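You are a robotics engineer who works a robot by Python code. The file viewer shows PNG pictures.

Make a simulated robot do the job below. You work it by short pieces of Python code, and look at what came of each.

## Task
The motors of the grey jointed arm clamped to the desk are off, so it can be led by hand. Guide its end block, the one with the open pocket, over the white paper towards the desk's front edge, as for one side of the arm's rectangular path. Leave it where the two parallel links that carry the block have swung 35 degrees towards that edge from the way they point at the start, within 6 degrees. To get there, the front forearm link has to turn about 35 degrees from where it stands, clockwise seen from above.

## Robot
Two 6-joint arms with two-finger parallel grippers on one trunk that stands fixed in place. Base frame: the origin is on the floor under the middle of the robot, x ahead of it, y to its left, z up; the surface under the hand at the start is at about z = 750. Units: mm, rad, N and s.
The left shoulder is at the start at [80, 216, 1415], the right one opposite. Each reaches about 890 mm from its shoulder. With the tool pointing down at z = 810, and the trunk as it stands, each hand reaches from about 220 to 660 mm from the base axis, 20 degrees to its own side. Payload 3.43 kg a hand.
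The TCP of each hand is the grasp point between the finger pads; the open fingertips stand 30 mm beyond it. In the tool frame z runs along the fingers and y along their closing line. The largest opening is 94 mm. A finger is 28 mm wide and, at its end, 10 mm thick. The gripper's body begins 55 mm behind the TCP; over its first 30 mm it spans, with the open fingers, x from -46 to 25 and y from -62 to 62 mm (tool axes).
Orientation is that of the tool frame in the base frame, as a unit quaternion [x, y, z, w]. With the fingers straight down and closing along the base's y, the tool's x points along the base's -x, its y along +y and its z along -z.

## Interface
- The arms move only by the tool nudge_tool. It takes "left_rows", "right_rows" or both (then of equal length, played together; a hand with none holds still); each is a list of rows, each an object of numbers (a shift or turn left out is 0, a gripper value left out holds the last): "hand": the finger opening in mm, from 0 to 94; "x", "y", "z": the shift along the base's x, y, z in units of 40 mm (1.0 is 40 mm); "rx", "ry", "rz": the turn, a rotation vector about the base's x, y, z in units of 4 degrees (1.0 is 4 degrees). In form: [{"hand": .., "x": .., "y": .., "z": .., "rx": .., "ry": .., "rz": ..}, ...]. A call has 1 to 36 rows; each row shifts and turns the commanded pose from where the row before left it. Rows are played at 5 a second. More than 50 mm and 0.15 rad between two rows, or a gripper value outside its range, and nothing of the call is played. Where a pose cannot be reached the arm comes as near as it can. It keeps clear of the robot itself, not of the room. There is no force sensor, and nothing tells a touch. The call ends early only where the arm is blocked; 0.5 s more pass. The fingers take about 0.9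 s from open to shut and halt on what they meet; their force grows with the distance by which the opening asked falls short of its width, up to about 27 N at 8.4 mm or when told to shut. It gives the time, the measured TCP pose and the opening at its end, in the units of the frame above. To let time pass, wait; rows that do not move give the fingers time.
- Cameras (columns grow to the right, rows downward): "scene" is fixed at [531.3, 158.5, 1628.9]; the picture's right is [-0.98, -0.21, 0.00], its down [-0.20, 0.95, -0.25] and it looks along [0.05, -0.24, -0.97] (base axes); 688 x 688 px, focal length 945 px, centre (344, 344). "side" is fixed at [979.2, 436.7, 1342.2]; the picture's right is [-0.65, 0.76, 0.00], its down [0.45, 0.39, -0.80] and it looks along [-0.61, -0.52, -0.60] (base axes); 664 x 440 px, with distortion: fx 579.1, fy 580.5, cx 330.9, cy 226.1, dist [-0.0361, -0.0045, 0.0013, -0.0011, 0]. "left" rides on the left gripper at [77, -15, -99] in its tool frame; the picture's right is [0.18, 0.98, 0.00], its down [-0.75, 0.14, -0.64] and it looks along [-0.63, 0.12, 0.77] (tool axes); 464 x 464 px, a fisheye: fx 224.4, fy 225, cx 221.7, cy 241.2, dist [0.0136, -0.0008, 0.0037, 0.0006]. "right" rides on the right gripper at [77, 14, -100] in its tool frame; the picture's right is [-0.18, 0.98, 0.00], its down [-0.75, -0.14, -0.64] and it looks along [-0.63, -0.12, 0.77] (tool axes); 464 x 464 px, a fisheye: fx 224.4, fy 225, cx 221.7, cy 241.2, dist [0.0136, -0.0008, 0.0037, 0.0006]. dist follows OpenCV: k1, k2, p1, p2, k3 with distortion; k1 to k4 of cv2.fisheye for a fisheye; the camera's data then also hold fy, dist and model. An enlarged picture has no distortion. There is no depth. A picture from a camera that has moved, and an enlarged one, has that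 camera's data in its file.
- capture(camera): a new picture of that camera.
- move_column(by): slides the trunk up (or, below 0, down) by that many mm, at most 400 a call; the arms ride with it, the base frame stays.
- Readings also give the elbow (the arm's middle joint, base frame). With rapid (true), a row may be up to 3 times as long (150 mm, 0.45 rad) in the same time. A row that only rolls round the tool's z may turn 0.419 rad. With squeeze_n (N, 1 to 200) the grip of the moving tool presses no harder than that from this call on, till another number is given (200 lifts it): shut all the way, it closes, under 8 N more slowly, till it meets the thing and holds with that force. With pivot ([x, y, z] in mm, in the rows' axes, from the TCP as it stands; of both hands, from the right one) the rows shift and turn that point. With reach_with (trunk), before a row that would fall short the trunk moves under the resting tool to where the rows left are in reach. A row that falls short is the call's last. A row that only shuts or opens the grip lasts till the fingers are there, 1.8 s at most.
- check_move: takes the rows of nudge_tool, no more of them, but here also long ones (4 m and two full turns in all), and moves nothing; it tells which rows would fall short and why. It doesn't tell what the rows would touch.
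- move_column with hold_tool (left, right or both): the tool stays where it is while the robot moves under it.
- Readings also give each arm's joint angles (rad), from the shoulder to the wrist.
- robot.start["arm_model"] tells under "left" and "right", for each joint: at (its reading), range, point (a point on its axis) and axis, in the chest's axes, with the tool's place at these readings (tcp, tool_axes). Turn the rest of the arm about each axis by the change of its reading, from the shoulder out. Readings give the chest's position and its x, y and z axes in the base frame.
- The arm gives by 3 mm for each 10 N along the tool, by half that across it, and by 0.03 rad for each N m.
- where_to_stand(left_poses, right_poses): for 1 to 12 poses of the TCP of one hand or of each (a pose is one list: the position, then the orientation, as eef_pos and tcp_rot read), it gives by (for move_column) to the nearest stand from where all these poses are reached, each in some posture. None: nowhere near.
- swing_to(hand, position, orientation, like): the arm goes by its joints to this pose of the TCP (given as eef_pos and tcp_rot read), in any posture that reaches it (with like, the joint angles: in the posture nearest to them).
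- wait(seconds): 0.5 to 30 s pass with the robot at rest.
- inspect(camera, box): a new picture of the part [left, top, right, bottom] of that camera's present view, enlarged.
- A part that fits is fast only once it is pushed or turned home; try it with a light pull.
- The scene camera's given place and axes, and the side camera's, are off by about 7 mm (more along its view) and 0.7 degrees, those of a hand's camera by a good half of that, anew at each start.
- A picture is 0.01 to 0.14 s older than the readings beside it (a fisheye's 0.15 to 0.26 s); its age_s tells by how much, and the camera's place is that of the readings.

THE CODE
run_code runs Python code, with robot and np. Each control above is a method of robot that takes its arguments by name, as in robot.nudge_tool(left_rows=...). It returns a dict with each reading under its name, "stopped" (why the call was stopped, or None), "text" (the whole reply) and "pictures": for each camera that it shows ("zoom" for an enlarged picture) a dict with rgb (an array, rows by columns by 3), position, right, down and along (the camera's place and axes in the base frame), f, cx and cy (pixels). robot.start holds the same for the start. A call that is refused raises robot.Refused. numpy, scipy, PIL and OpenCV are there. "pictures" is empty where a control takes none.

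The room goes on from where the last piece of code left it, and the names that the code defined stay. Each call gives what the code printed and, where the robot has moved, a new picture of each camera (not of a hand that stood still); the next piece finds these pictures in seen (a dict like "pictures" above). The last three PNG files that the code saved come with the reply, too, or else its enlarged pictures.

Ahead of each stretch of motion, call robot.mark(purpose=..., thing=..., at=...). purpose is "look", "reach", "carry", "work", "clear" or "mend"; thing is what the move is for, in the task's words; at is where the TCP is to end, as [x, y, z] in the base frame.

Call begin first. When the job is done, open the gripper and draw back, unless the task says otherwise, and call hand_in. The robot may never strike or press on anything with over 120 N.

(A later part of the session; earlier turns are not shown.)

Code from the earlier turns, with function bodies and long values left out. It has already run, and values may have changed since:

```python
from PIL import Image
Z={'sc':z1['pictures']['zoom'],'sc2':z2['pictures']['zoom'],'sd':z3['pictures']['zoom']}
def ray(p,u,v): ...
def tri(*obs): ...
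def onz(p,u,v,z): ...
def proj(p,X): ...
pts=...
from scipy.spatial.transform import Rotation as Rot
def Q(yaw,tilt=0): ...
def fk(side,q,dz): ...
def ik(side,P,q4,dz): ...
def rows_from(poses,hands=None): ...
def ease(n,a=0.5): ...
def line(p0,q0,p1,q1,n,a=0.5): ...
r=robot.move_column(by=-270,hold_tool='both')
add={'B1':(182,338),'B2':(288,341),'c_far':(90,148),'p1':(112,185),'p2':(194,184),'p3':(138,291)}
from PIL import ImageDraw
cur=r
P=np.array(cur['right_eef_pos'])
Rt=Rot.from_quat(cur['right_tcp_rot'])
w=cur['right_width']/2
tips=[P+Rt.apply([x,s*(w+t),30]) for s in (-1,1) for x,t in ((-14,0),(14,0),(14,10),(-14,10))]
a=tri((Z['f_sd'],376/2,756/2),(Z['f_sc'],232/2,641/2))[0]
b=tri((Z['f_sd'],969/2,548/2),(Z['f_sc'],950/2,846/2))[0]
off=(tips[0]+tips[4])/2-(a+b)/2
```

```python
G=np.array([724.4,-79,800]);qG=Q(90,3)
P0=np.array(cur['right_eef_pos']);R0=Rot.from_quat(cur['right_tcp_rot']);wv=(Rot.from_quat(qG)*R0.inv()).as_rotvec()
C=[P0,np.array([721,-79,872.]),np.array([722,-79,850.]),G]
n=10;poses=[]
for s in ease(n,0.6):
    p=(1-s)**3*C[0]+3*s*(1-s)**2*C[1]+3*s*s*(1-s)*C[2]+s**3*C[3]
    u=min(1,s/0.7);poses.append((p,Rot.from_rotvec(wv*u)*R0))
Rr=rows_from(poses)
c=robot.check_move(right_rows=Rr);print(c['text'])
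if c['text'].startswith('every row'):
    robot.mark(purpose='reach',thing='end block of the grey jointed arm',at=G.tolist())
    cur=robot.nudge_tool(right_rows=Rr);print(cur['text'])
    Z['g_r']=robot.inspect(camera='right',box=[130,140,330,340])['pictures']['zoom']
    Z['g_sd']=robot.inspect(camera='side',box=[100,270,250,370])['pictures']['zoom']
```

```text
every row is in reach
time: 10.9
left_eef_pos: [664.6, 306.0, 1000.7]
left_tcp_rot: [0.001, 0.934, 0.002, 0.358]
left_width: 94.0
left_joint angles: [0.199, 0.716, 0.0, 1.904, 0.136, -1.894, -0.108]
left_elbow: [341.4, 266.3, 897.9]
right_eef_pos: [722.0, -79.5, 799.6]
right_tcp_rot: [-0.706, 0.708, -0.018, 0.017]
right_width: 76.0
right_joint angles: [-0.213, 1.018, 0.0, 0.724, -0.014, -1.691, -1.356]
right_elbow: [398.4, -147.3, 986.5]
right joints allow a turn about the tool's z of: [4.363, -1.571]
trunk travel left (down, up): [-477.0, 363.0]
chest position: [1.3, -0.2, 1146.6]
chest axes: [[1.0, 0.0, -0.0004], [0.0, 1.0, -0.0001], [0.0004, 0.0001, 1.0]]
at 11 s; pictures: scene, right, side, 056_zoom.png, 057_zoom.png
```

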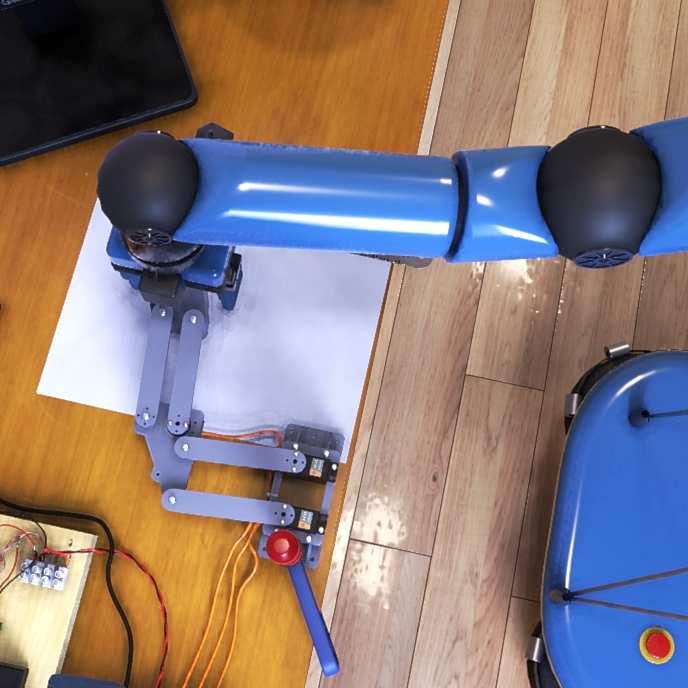

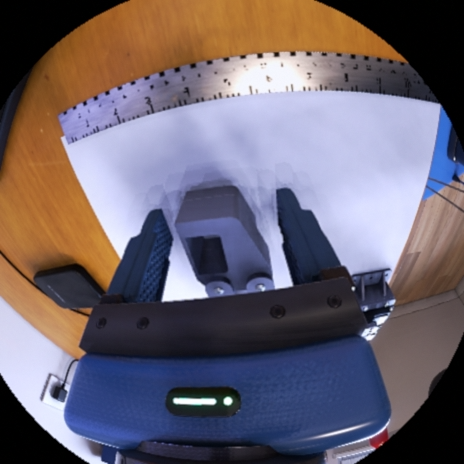

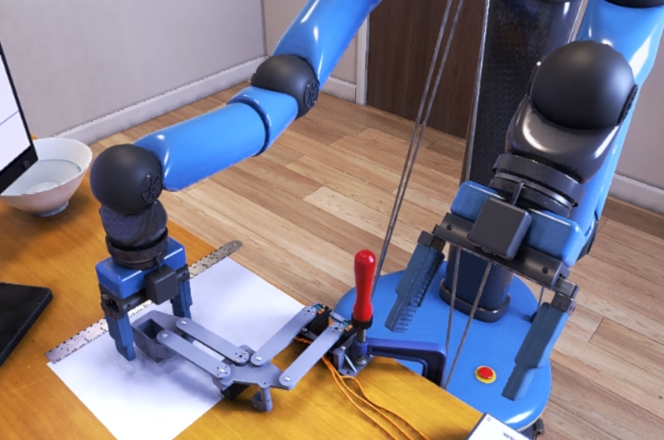

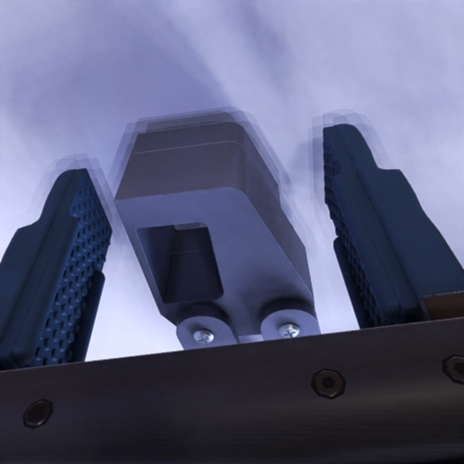

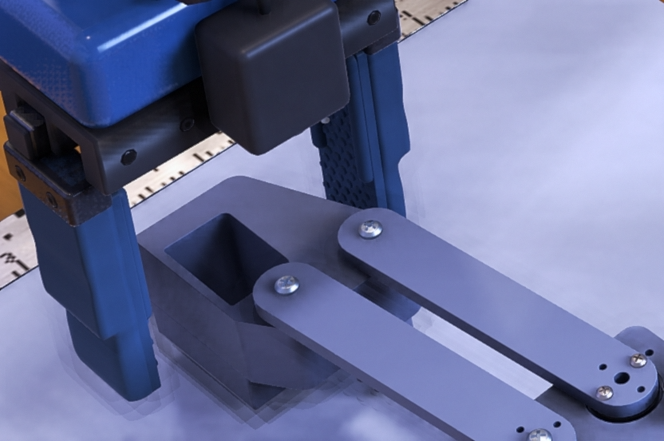

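```python
robot.mark(purpose='reach',thing='end block of the grey jointed arm',at=[722,-79.5,800])
cur=robot.nudge_tool(right_rows=[{'hand':0}],squeeze_n=20);print(cur['text'])
Z['h_r']=robot.inspect(camera='right',box=[130,140,330,340])['pictures']['zoom']
Z['h_sd']=robot.inspect(camera='side',box=[100,270,250,370])['pictures']['zoom']
Z['h_sc']=robot.inspect(camera='scene',box=[110,240,370,560])['pictures']['zoom']
```

```text
time: 12.4
left_eef_pos: [664.5, 306.0, 1000.7]
left_tcp_rot: [0.001, 0.934, 0.002, 0.358]
left_width: 94.0
left_joint angles: [0.199, 0.716, 0.0, 1.904, 0.136, -1.894, -0.108]
left_elbow: [341.4, 266.3, 897.9]
right_eef_pos: [721.9, -78.4, 799.3]
right_tcp_rot: [-0.707, 0.707, -0.018, 0.017]
right_width: 49.4
right_joint angles: [-0.213, 1.016, 0.0, 0.726, -0.014, -1.695, -1.358]
right_elbow: [398.4, -147.3, 986.5]
right joints allow a turn about the tool's z of: [4.363, -1.571]
trunk travel left (down, up): [-477.0, 363.0]
chest position: [1.2, -0.2, 1146.6]
chest axes: [[1.0, 0.0, -0.0003], [0.0, 1.0, -0.0001], [0.0003, 0.0001, 1.0]]
at 12 s; pictures: scene, right, side, 060_zoom.png, 061_zoom.png, 062_zoom.png
```

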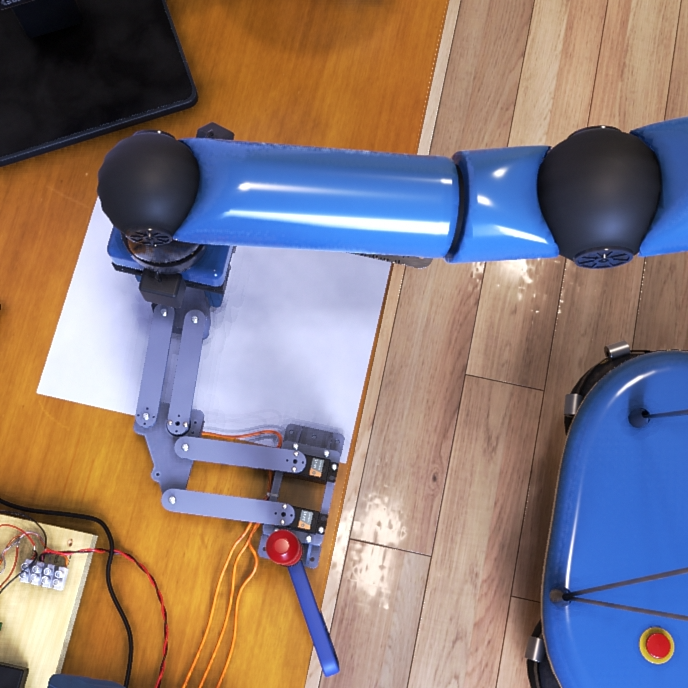

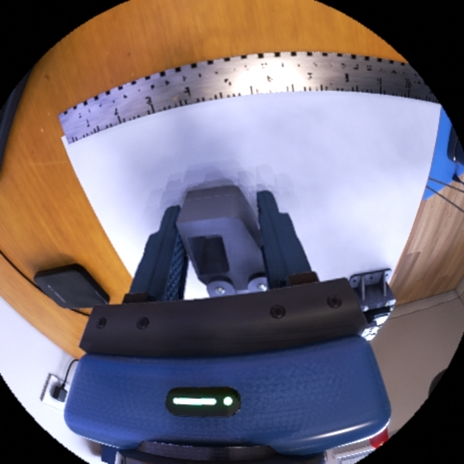

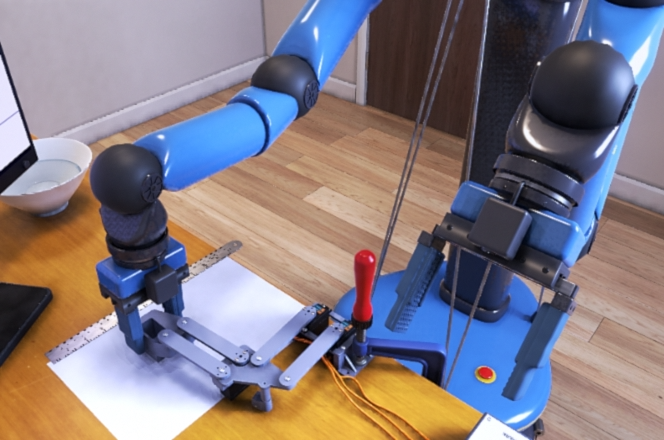

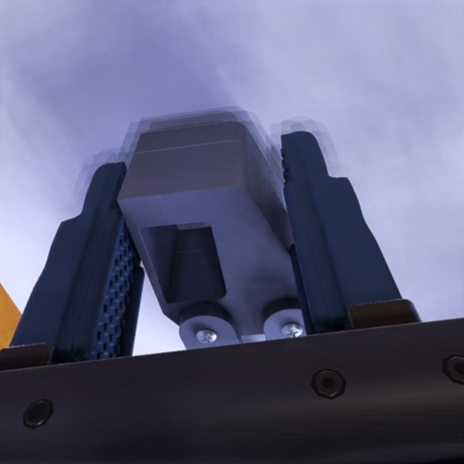

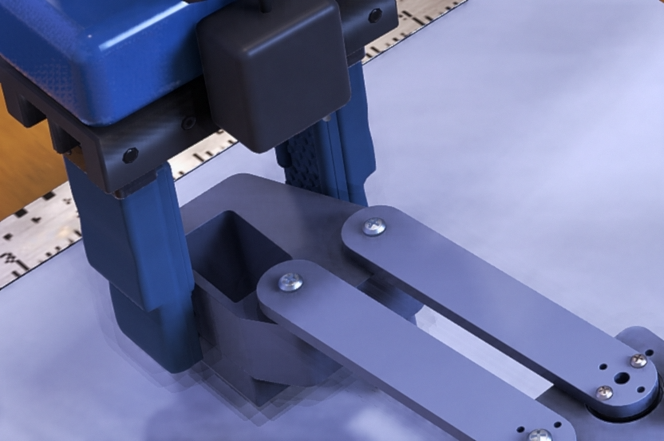

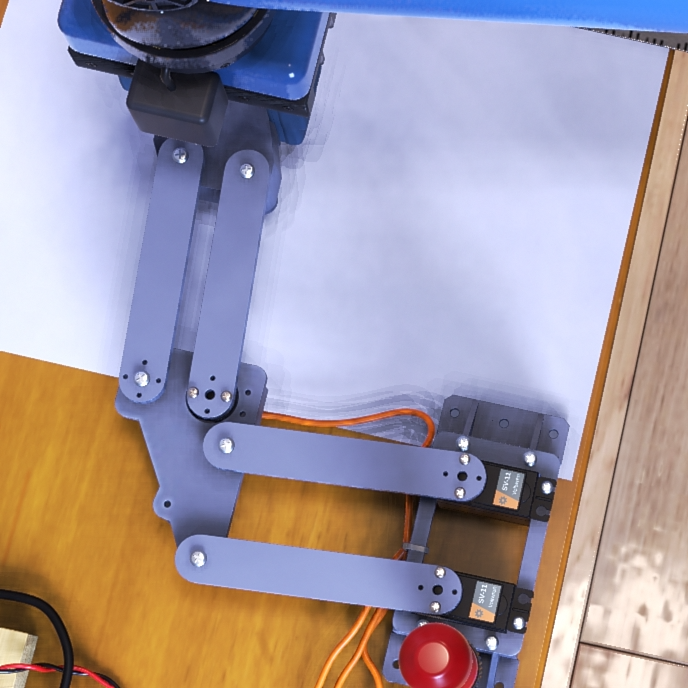

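```python
def ang(p,b,e,z=807):
    d=onz(p,*b,z)-onz(p,*e,z);return np.degrees(np.arctan2(d[1],d[0])),np.hypot(*d[:2])
a0=ang(Z['sc'],(177.5,155.5),(142,378.5));a0b=ang(Z['sc'],(243.5,170.5),(210,395))
a1=ang(Z['h_sc'],(180.5,155.5),(142,378.5));print(a0,a0b,a1)
L=95.5;th0=np.radians(a1[0]);th1=np.radians(a0[0]-35.3)
P0=np.array(cur['right_eef_pos']);R0=Rot.from_quat(cur['right_tcp_rot'])
poses=[(P0+L*np.array([np.cos(t)-np.cos(th0),np.sin(t)-np.sin(th0),0]),R0) for t in th0+(th1-th0)*ease(13,0.7)]
Rr=rows_from(poses);print(poses[-1][0])
c=robot.check_move(right_rows=Rr);print(c['text'])
if c['text'].startswith('every row'):
    robot.mark(purpose='work',thing='end block of the grey jointed arm',at=poses[-1][0].round(1).tolist())
    cur=robot.nudge_tool(right_rows=Rr);print(cur['text'])
    Z['k_r']=robot.inspect(camera='right',box=[130,140,330,340])['pictures']['zoom']
    Z['k_sd']=robot.inspect(camera='side',box=[110,270,400,430])['pictures']['zoom']
    Z['k_sc']=robot.inspect(camera='scene',box=[110,240,370,560])['pictures']['zoom']
```

```text
(np.float64(-84.11034663178357), np.float64(95.60967801956863)) (np.float64(-84.0393145939896), np.float64(95.86192160932127)) (np.float64(-84.86217762395435), np.float64(95.75019983278516))
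[666.45147179 -66.47615469 799.3       ]
every row is in reach
time: 15.3
left_eef_pos: [664.2, 305.8, 1000.9]
left_tcp_rot: [0.002, 0.933, 0.002, 0.359]
left_width: 94.0
left_joint angles: [0.199, 0.716, 0.0, 1.904, 0.136, -1.894, -0.108]
left_elbow: [341.4, 266.3, 897.9]
right_eef_pos: [668.6, -66.7, 798.3]
right_tcp_rot: [-0.706, 0.707, -0.018, 0.018]
right_width: 49.3
right_joint angles: [-0.251, 0.808, 0.0, 1.136, -0.014, -1.895, -1.323]
right_elbow: [358.0, -142.2, 921.6]
right joints allow a turn about the tool's z of: [4.189, -1.571]
trunk travel left (down, up): [-477.0, 363.0]
chest position: [-1.0, 0.9, 1146.0]
chest axes: [[1.0, -0.0001, 0.0001], [0.0001, 1.0, 0.0], [-0.0001, 0.0, 1.0]]
at 15 s; pictures: scene, right, side, 066_zoom.png, 067_zoom.png, 068_zoom.png
```

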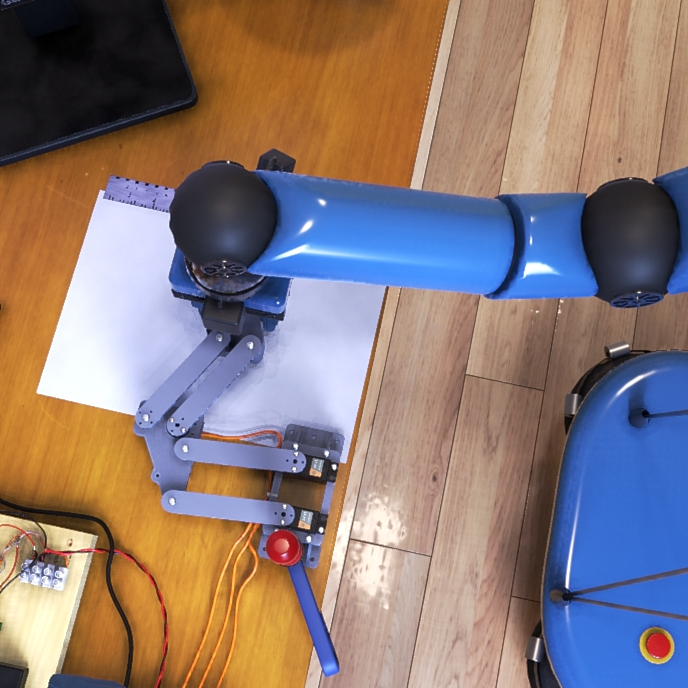

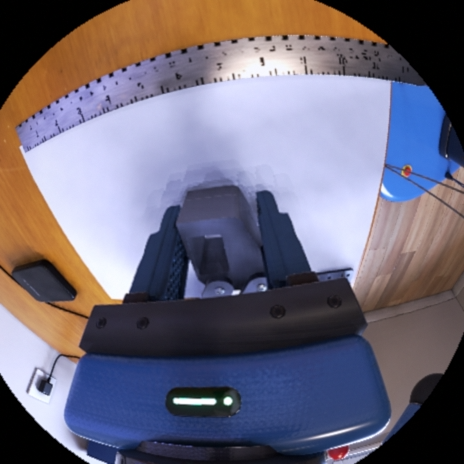

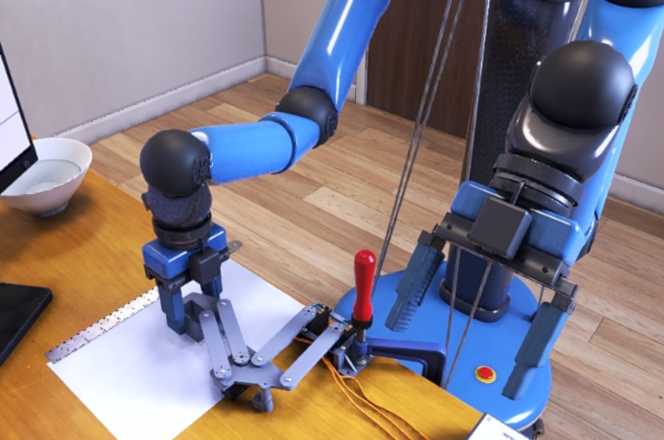

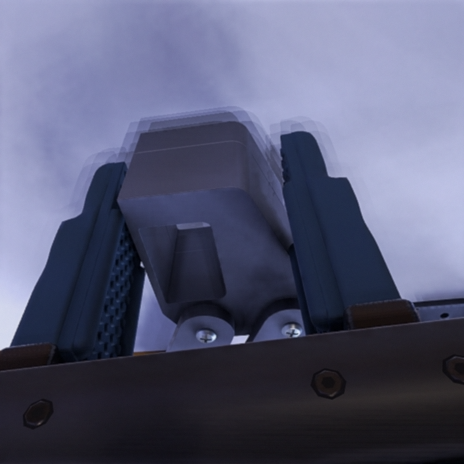

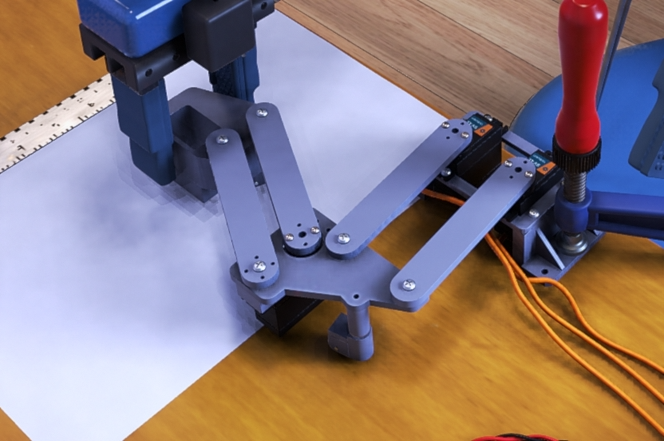

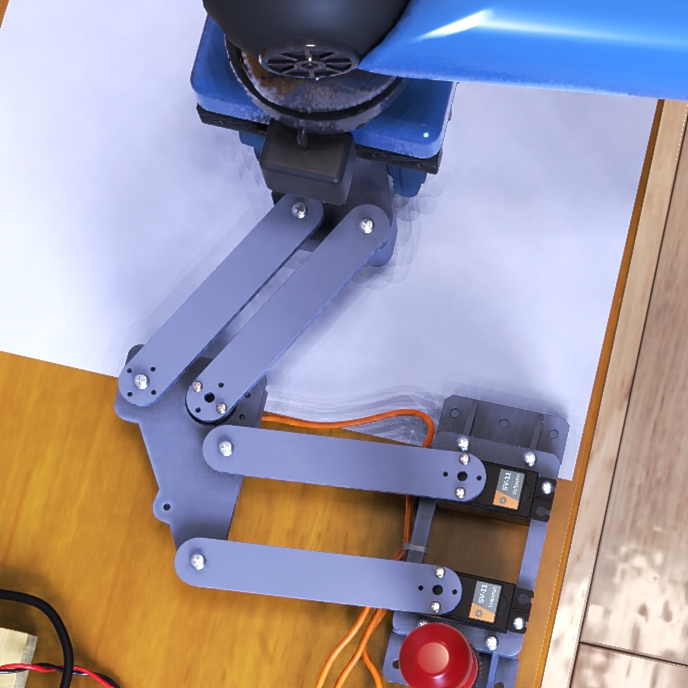

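```python
b1=ang(Z['k_sc'],(300,210),(141,381.5));b2=ang(Z['k_sc'],(367,225.5),(209.5,398))
print('scene',b1[0]-a0[0],b2[0]-a0b[0],b1[1],b2[1])
s0=ang(Z['sd'],(126,185),(257,265));s1=ang(Z['k_sd'],(222,139),(259,266));print('side',s1[0]-s0[0],s0,s1)
P0=np.array(cur['right_eef_pos']);R0=Rot.from_quat(cur['right_tcp_rot'])
E=np.array([662,-80,885.]);wv=(Rot.from_quat(Q(90,15))*R0.inv()).as_rotvec()
C=[P0,P0+[-2.5,0,45],P0+[-3.5,0,70],E];poses=[]
for s in ease(8,0.6):
    p=(1-s)**3*C[0]+3*s*(1-s)**2*C[1]+3*s*s*(1-s)*C[2]+s**3*C[3]
    u=np.clip((p[2]-825)/(E[2]-825),0,1);poses.append((p,Rot.from_rotvec(wv*u)*R0))
    print(p.round(1),round(u,2),ik('right',p,poses[-1][1].as_quat(),-269)[0])
Up=rows_from(poses);print(robot.check_move(right_rows=Up)['text'])
```

```text
scene -34.81428320407774 -34.763462894484945 95.93514965034932 95.9343885800196
side -34.60933698539884 (np.float64(-83.85640655261223), np.float64(96.13348603579966)) (np.float64(-118.46574353801107), np.float64(95.92207624060481))
[668.6 -66.7 798.3] 0.0 [-0.25  0.81  0.    1.13 -0.01 -1.89 -1.32]
[668.1 -66.7 808.2] 0.0 [-0.25  0.82  0.    1.15 -0.01 -1.92 -1.32]
[667.3 -66.8 822.3] 0.0 [-0.25  0.83  0.    1.18 -0.01 -1.95 -1.32]
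[666.4 -67.2 837.7] 0.21 [-0.26  0.81  0.    1.25 -0.03 -1.97 -1.32]
[665.5 -68.4 852.3] 0.45 [-0.26  0.8   0.    1.33 -0.04 -1.98 -1.33]
[664.6 -70.5 864.6] 0.66 [-0.26  0.79  0.    1.39 -0.05 -1.99 -1.34]
[663.6 -73.7 874.3] 0.82 [-0.26  0.78  0.    1.44 -0.06 -2.   -1.34]
[662.7 -77.2 881.1] 0.93 [-0.26  0.77  0.    1.47 -0.07 -2.   -1.35]
[662. -80. 885.] 1.0 [-0.25  0.76  0.    1.5  -0.07 -2.   -1.36]
every row is in reach
at 15 s; pictures: scene, side
```

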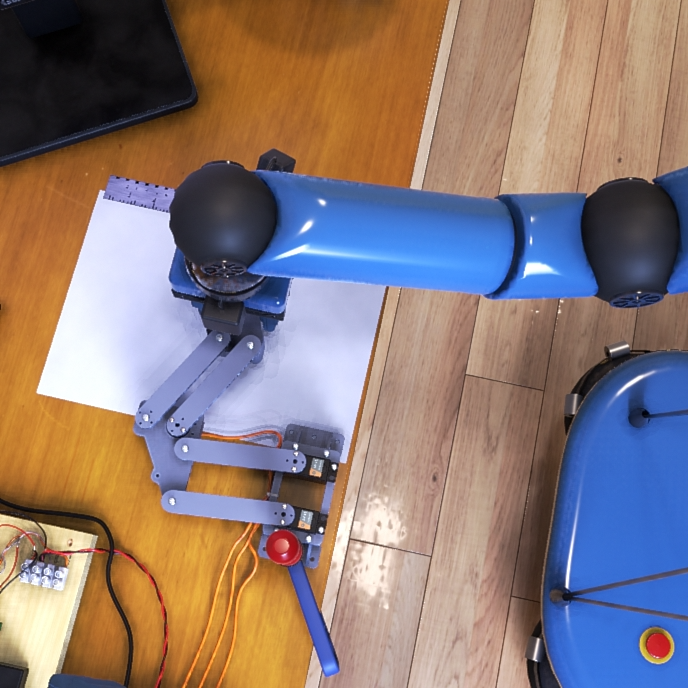

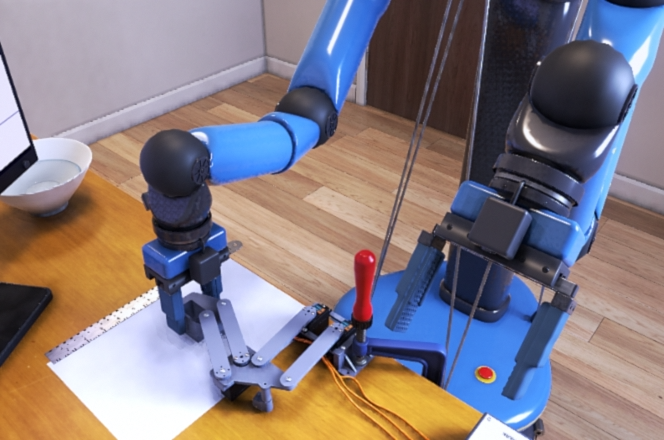

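```python
E=np.array([666,-90,898.]);wv=(Rot.from_quat(Q(90,20))*R0.inv()).as_rotvec()
C=[P0,P0+[-2,0,45],P0+[-2,0,75],E];poses=[]
for s in ease(8,0.6):
    p=(1-s)**3*C[0]+3*s*(1-s)**2*C[1]+3*s*s*(1-s)*C[2]+s**3*C[3]
    u=np.clip((p[2]-820)/(E[2]-820),0,1);poses.append((p,Rot.from_rotvec(wv*u)*R0))
Up=[{'hand':94}]+rows_from(poses)
c=robot.check_move(right_rows=Up);print(c['text'])
if c['text'].startswith('every row'):
    robot.mark(purpose='clear',thing='end block of the grey jointed arm',at=E.tolist())
    cur=robot.nudge_tool(right_rows=Up);print(cur['text'])
    Z['e_sd']=robot.inspect(camera='side',box=[110,270,400,430])['pictures']['zoom']
    Z['e_sc']=robot.inspect(camera='scene',box=[110,240,370,560])['pictures']['zoom']
```

```text
every row is in reach
time: 18.4
left_eef_pos: [664.5, 306.0, 1000.7]
left_tcp_rot: [0.001, 0.934, 0.002, 0.358]
left_width: 94.0
left_joint angles: [0.199, 0.716, 0.0, 1.904, 0.136, -1.894, -0.108]
left_elbow: [341.4, 266.3, 897.9]
right_eef_pos: [664.5, -89.3, 899.9]
right_tcp_rot: [0.696, -0.696, 0.123, -0.123]
right_width: 94.0
right_joint angles: [-0.241, 0.74, 0.0, 1.578, -0.089, -1.976, -1.379]
right_elbow: [342.0, -150.5, 901.3]
right joints allow a turn about the tool's z of: [4.363, -1.571]
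trunk travel left (down, up): [-477.0, 363.0]
chest position: [-0.6, 1.1, 1145.9]
chest axes: [[1.0, 0.0, -0.0002], [0.0, 1.0, -0.0001], [0.0002, 0.0001, 1.0]]
at 18 s; pictures: scene, right, side, 074_zoom.png, 075_zoom.png
```

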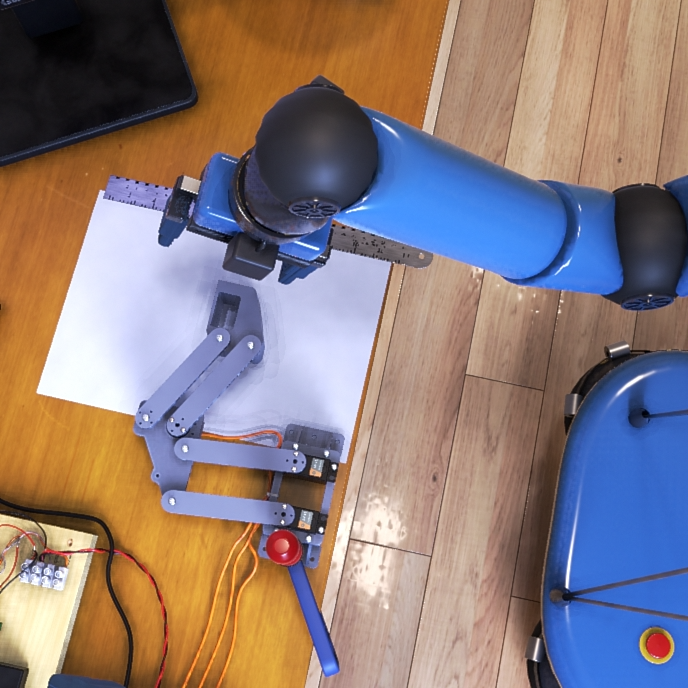

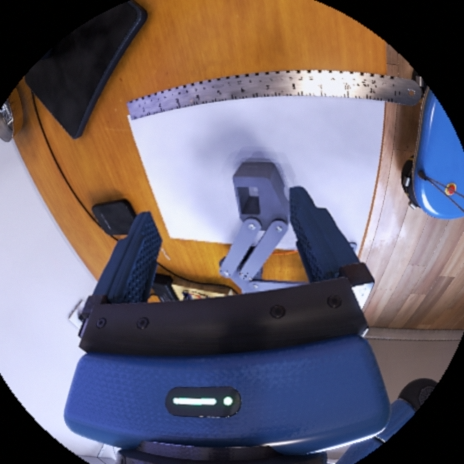

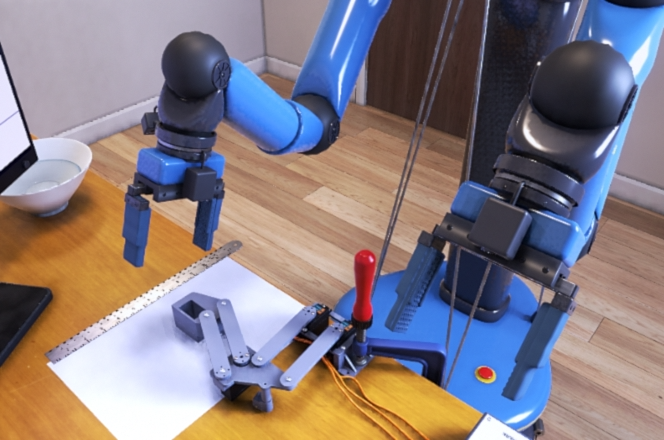

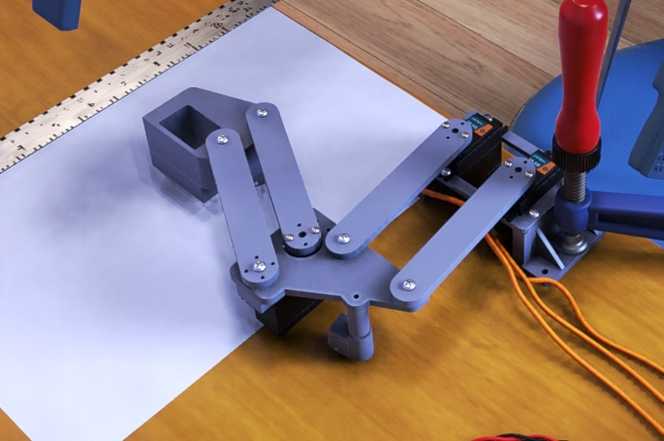

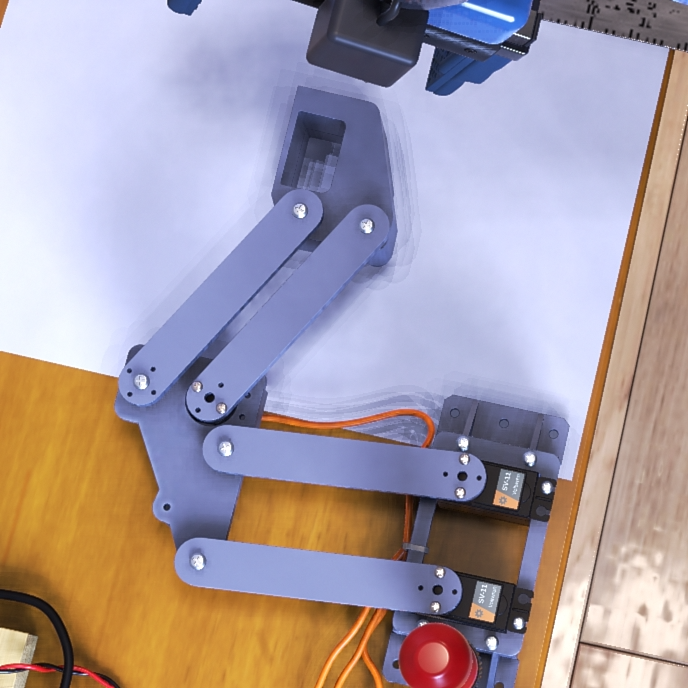

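Request:
hand_in()

```text
Handed in.
```

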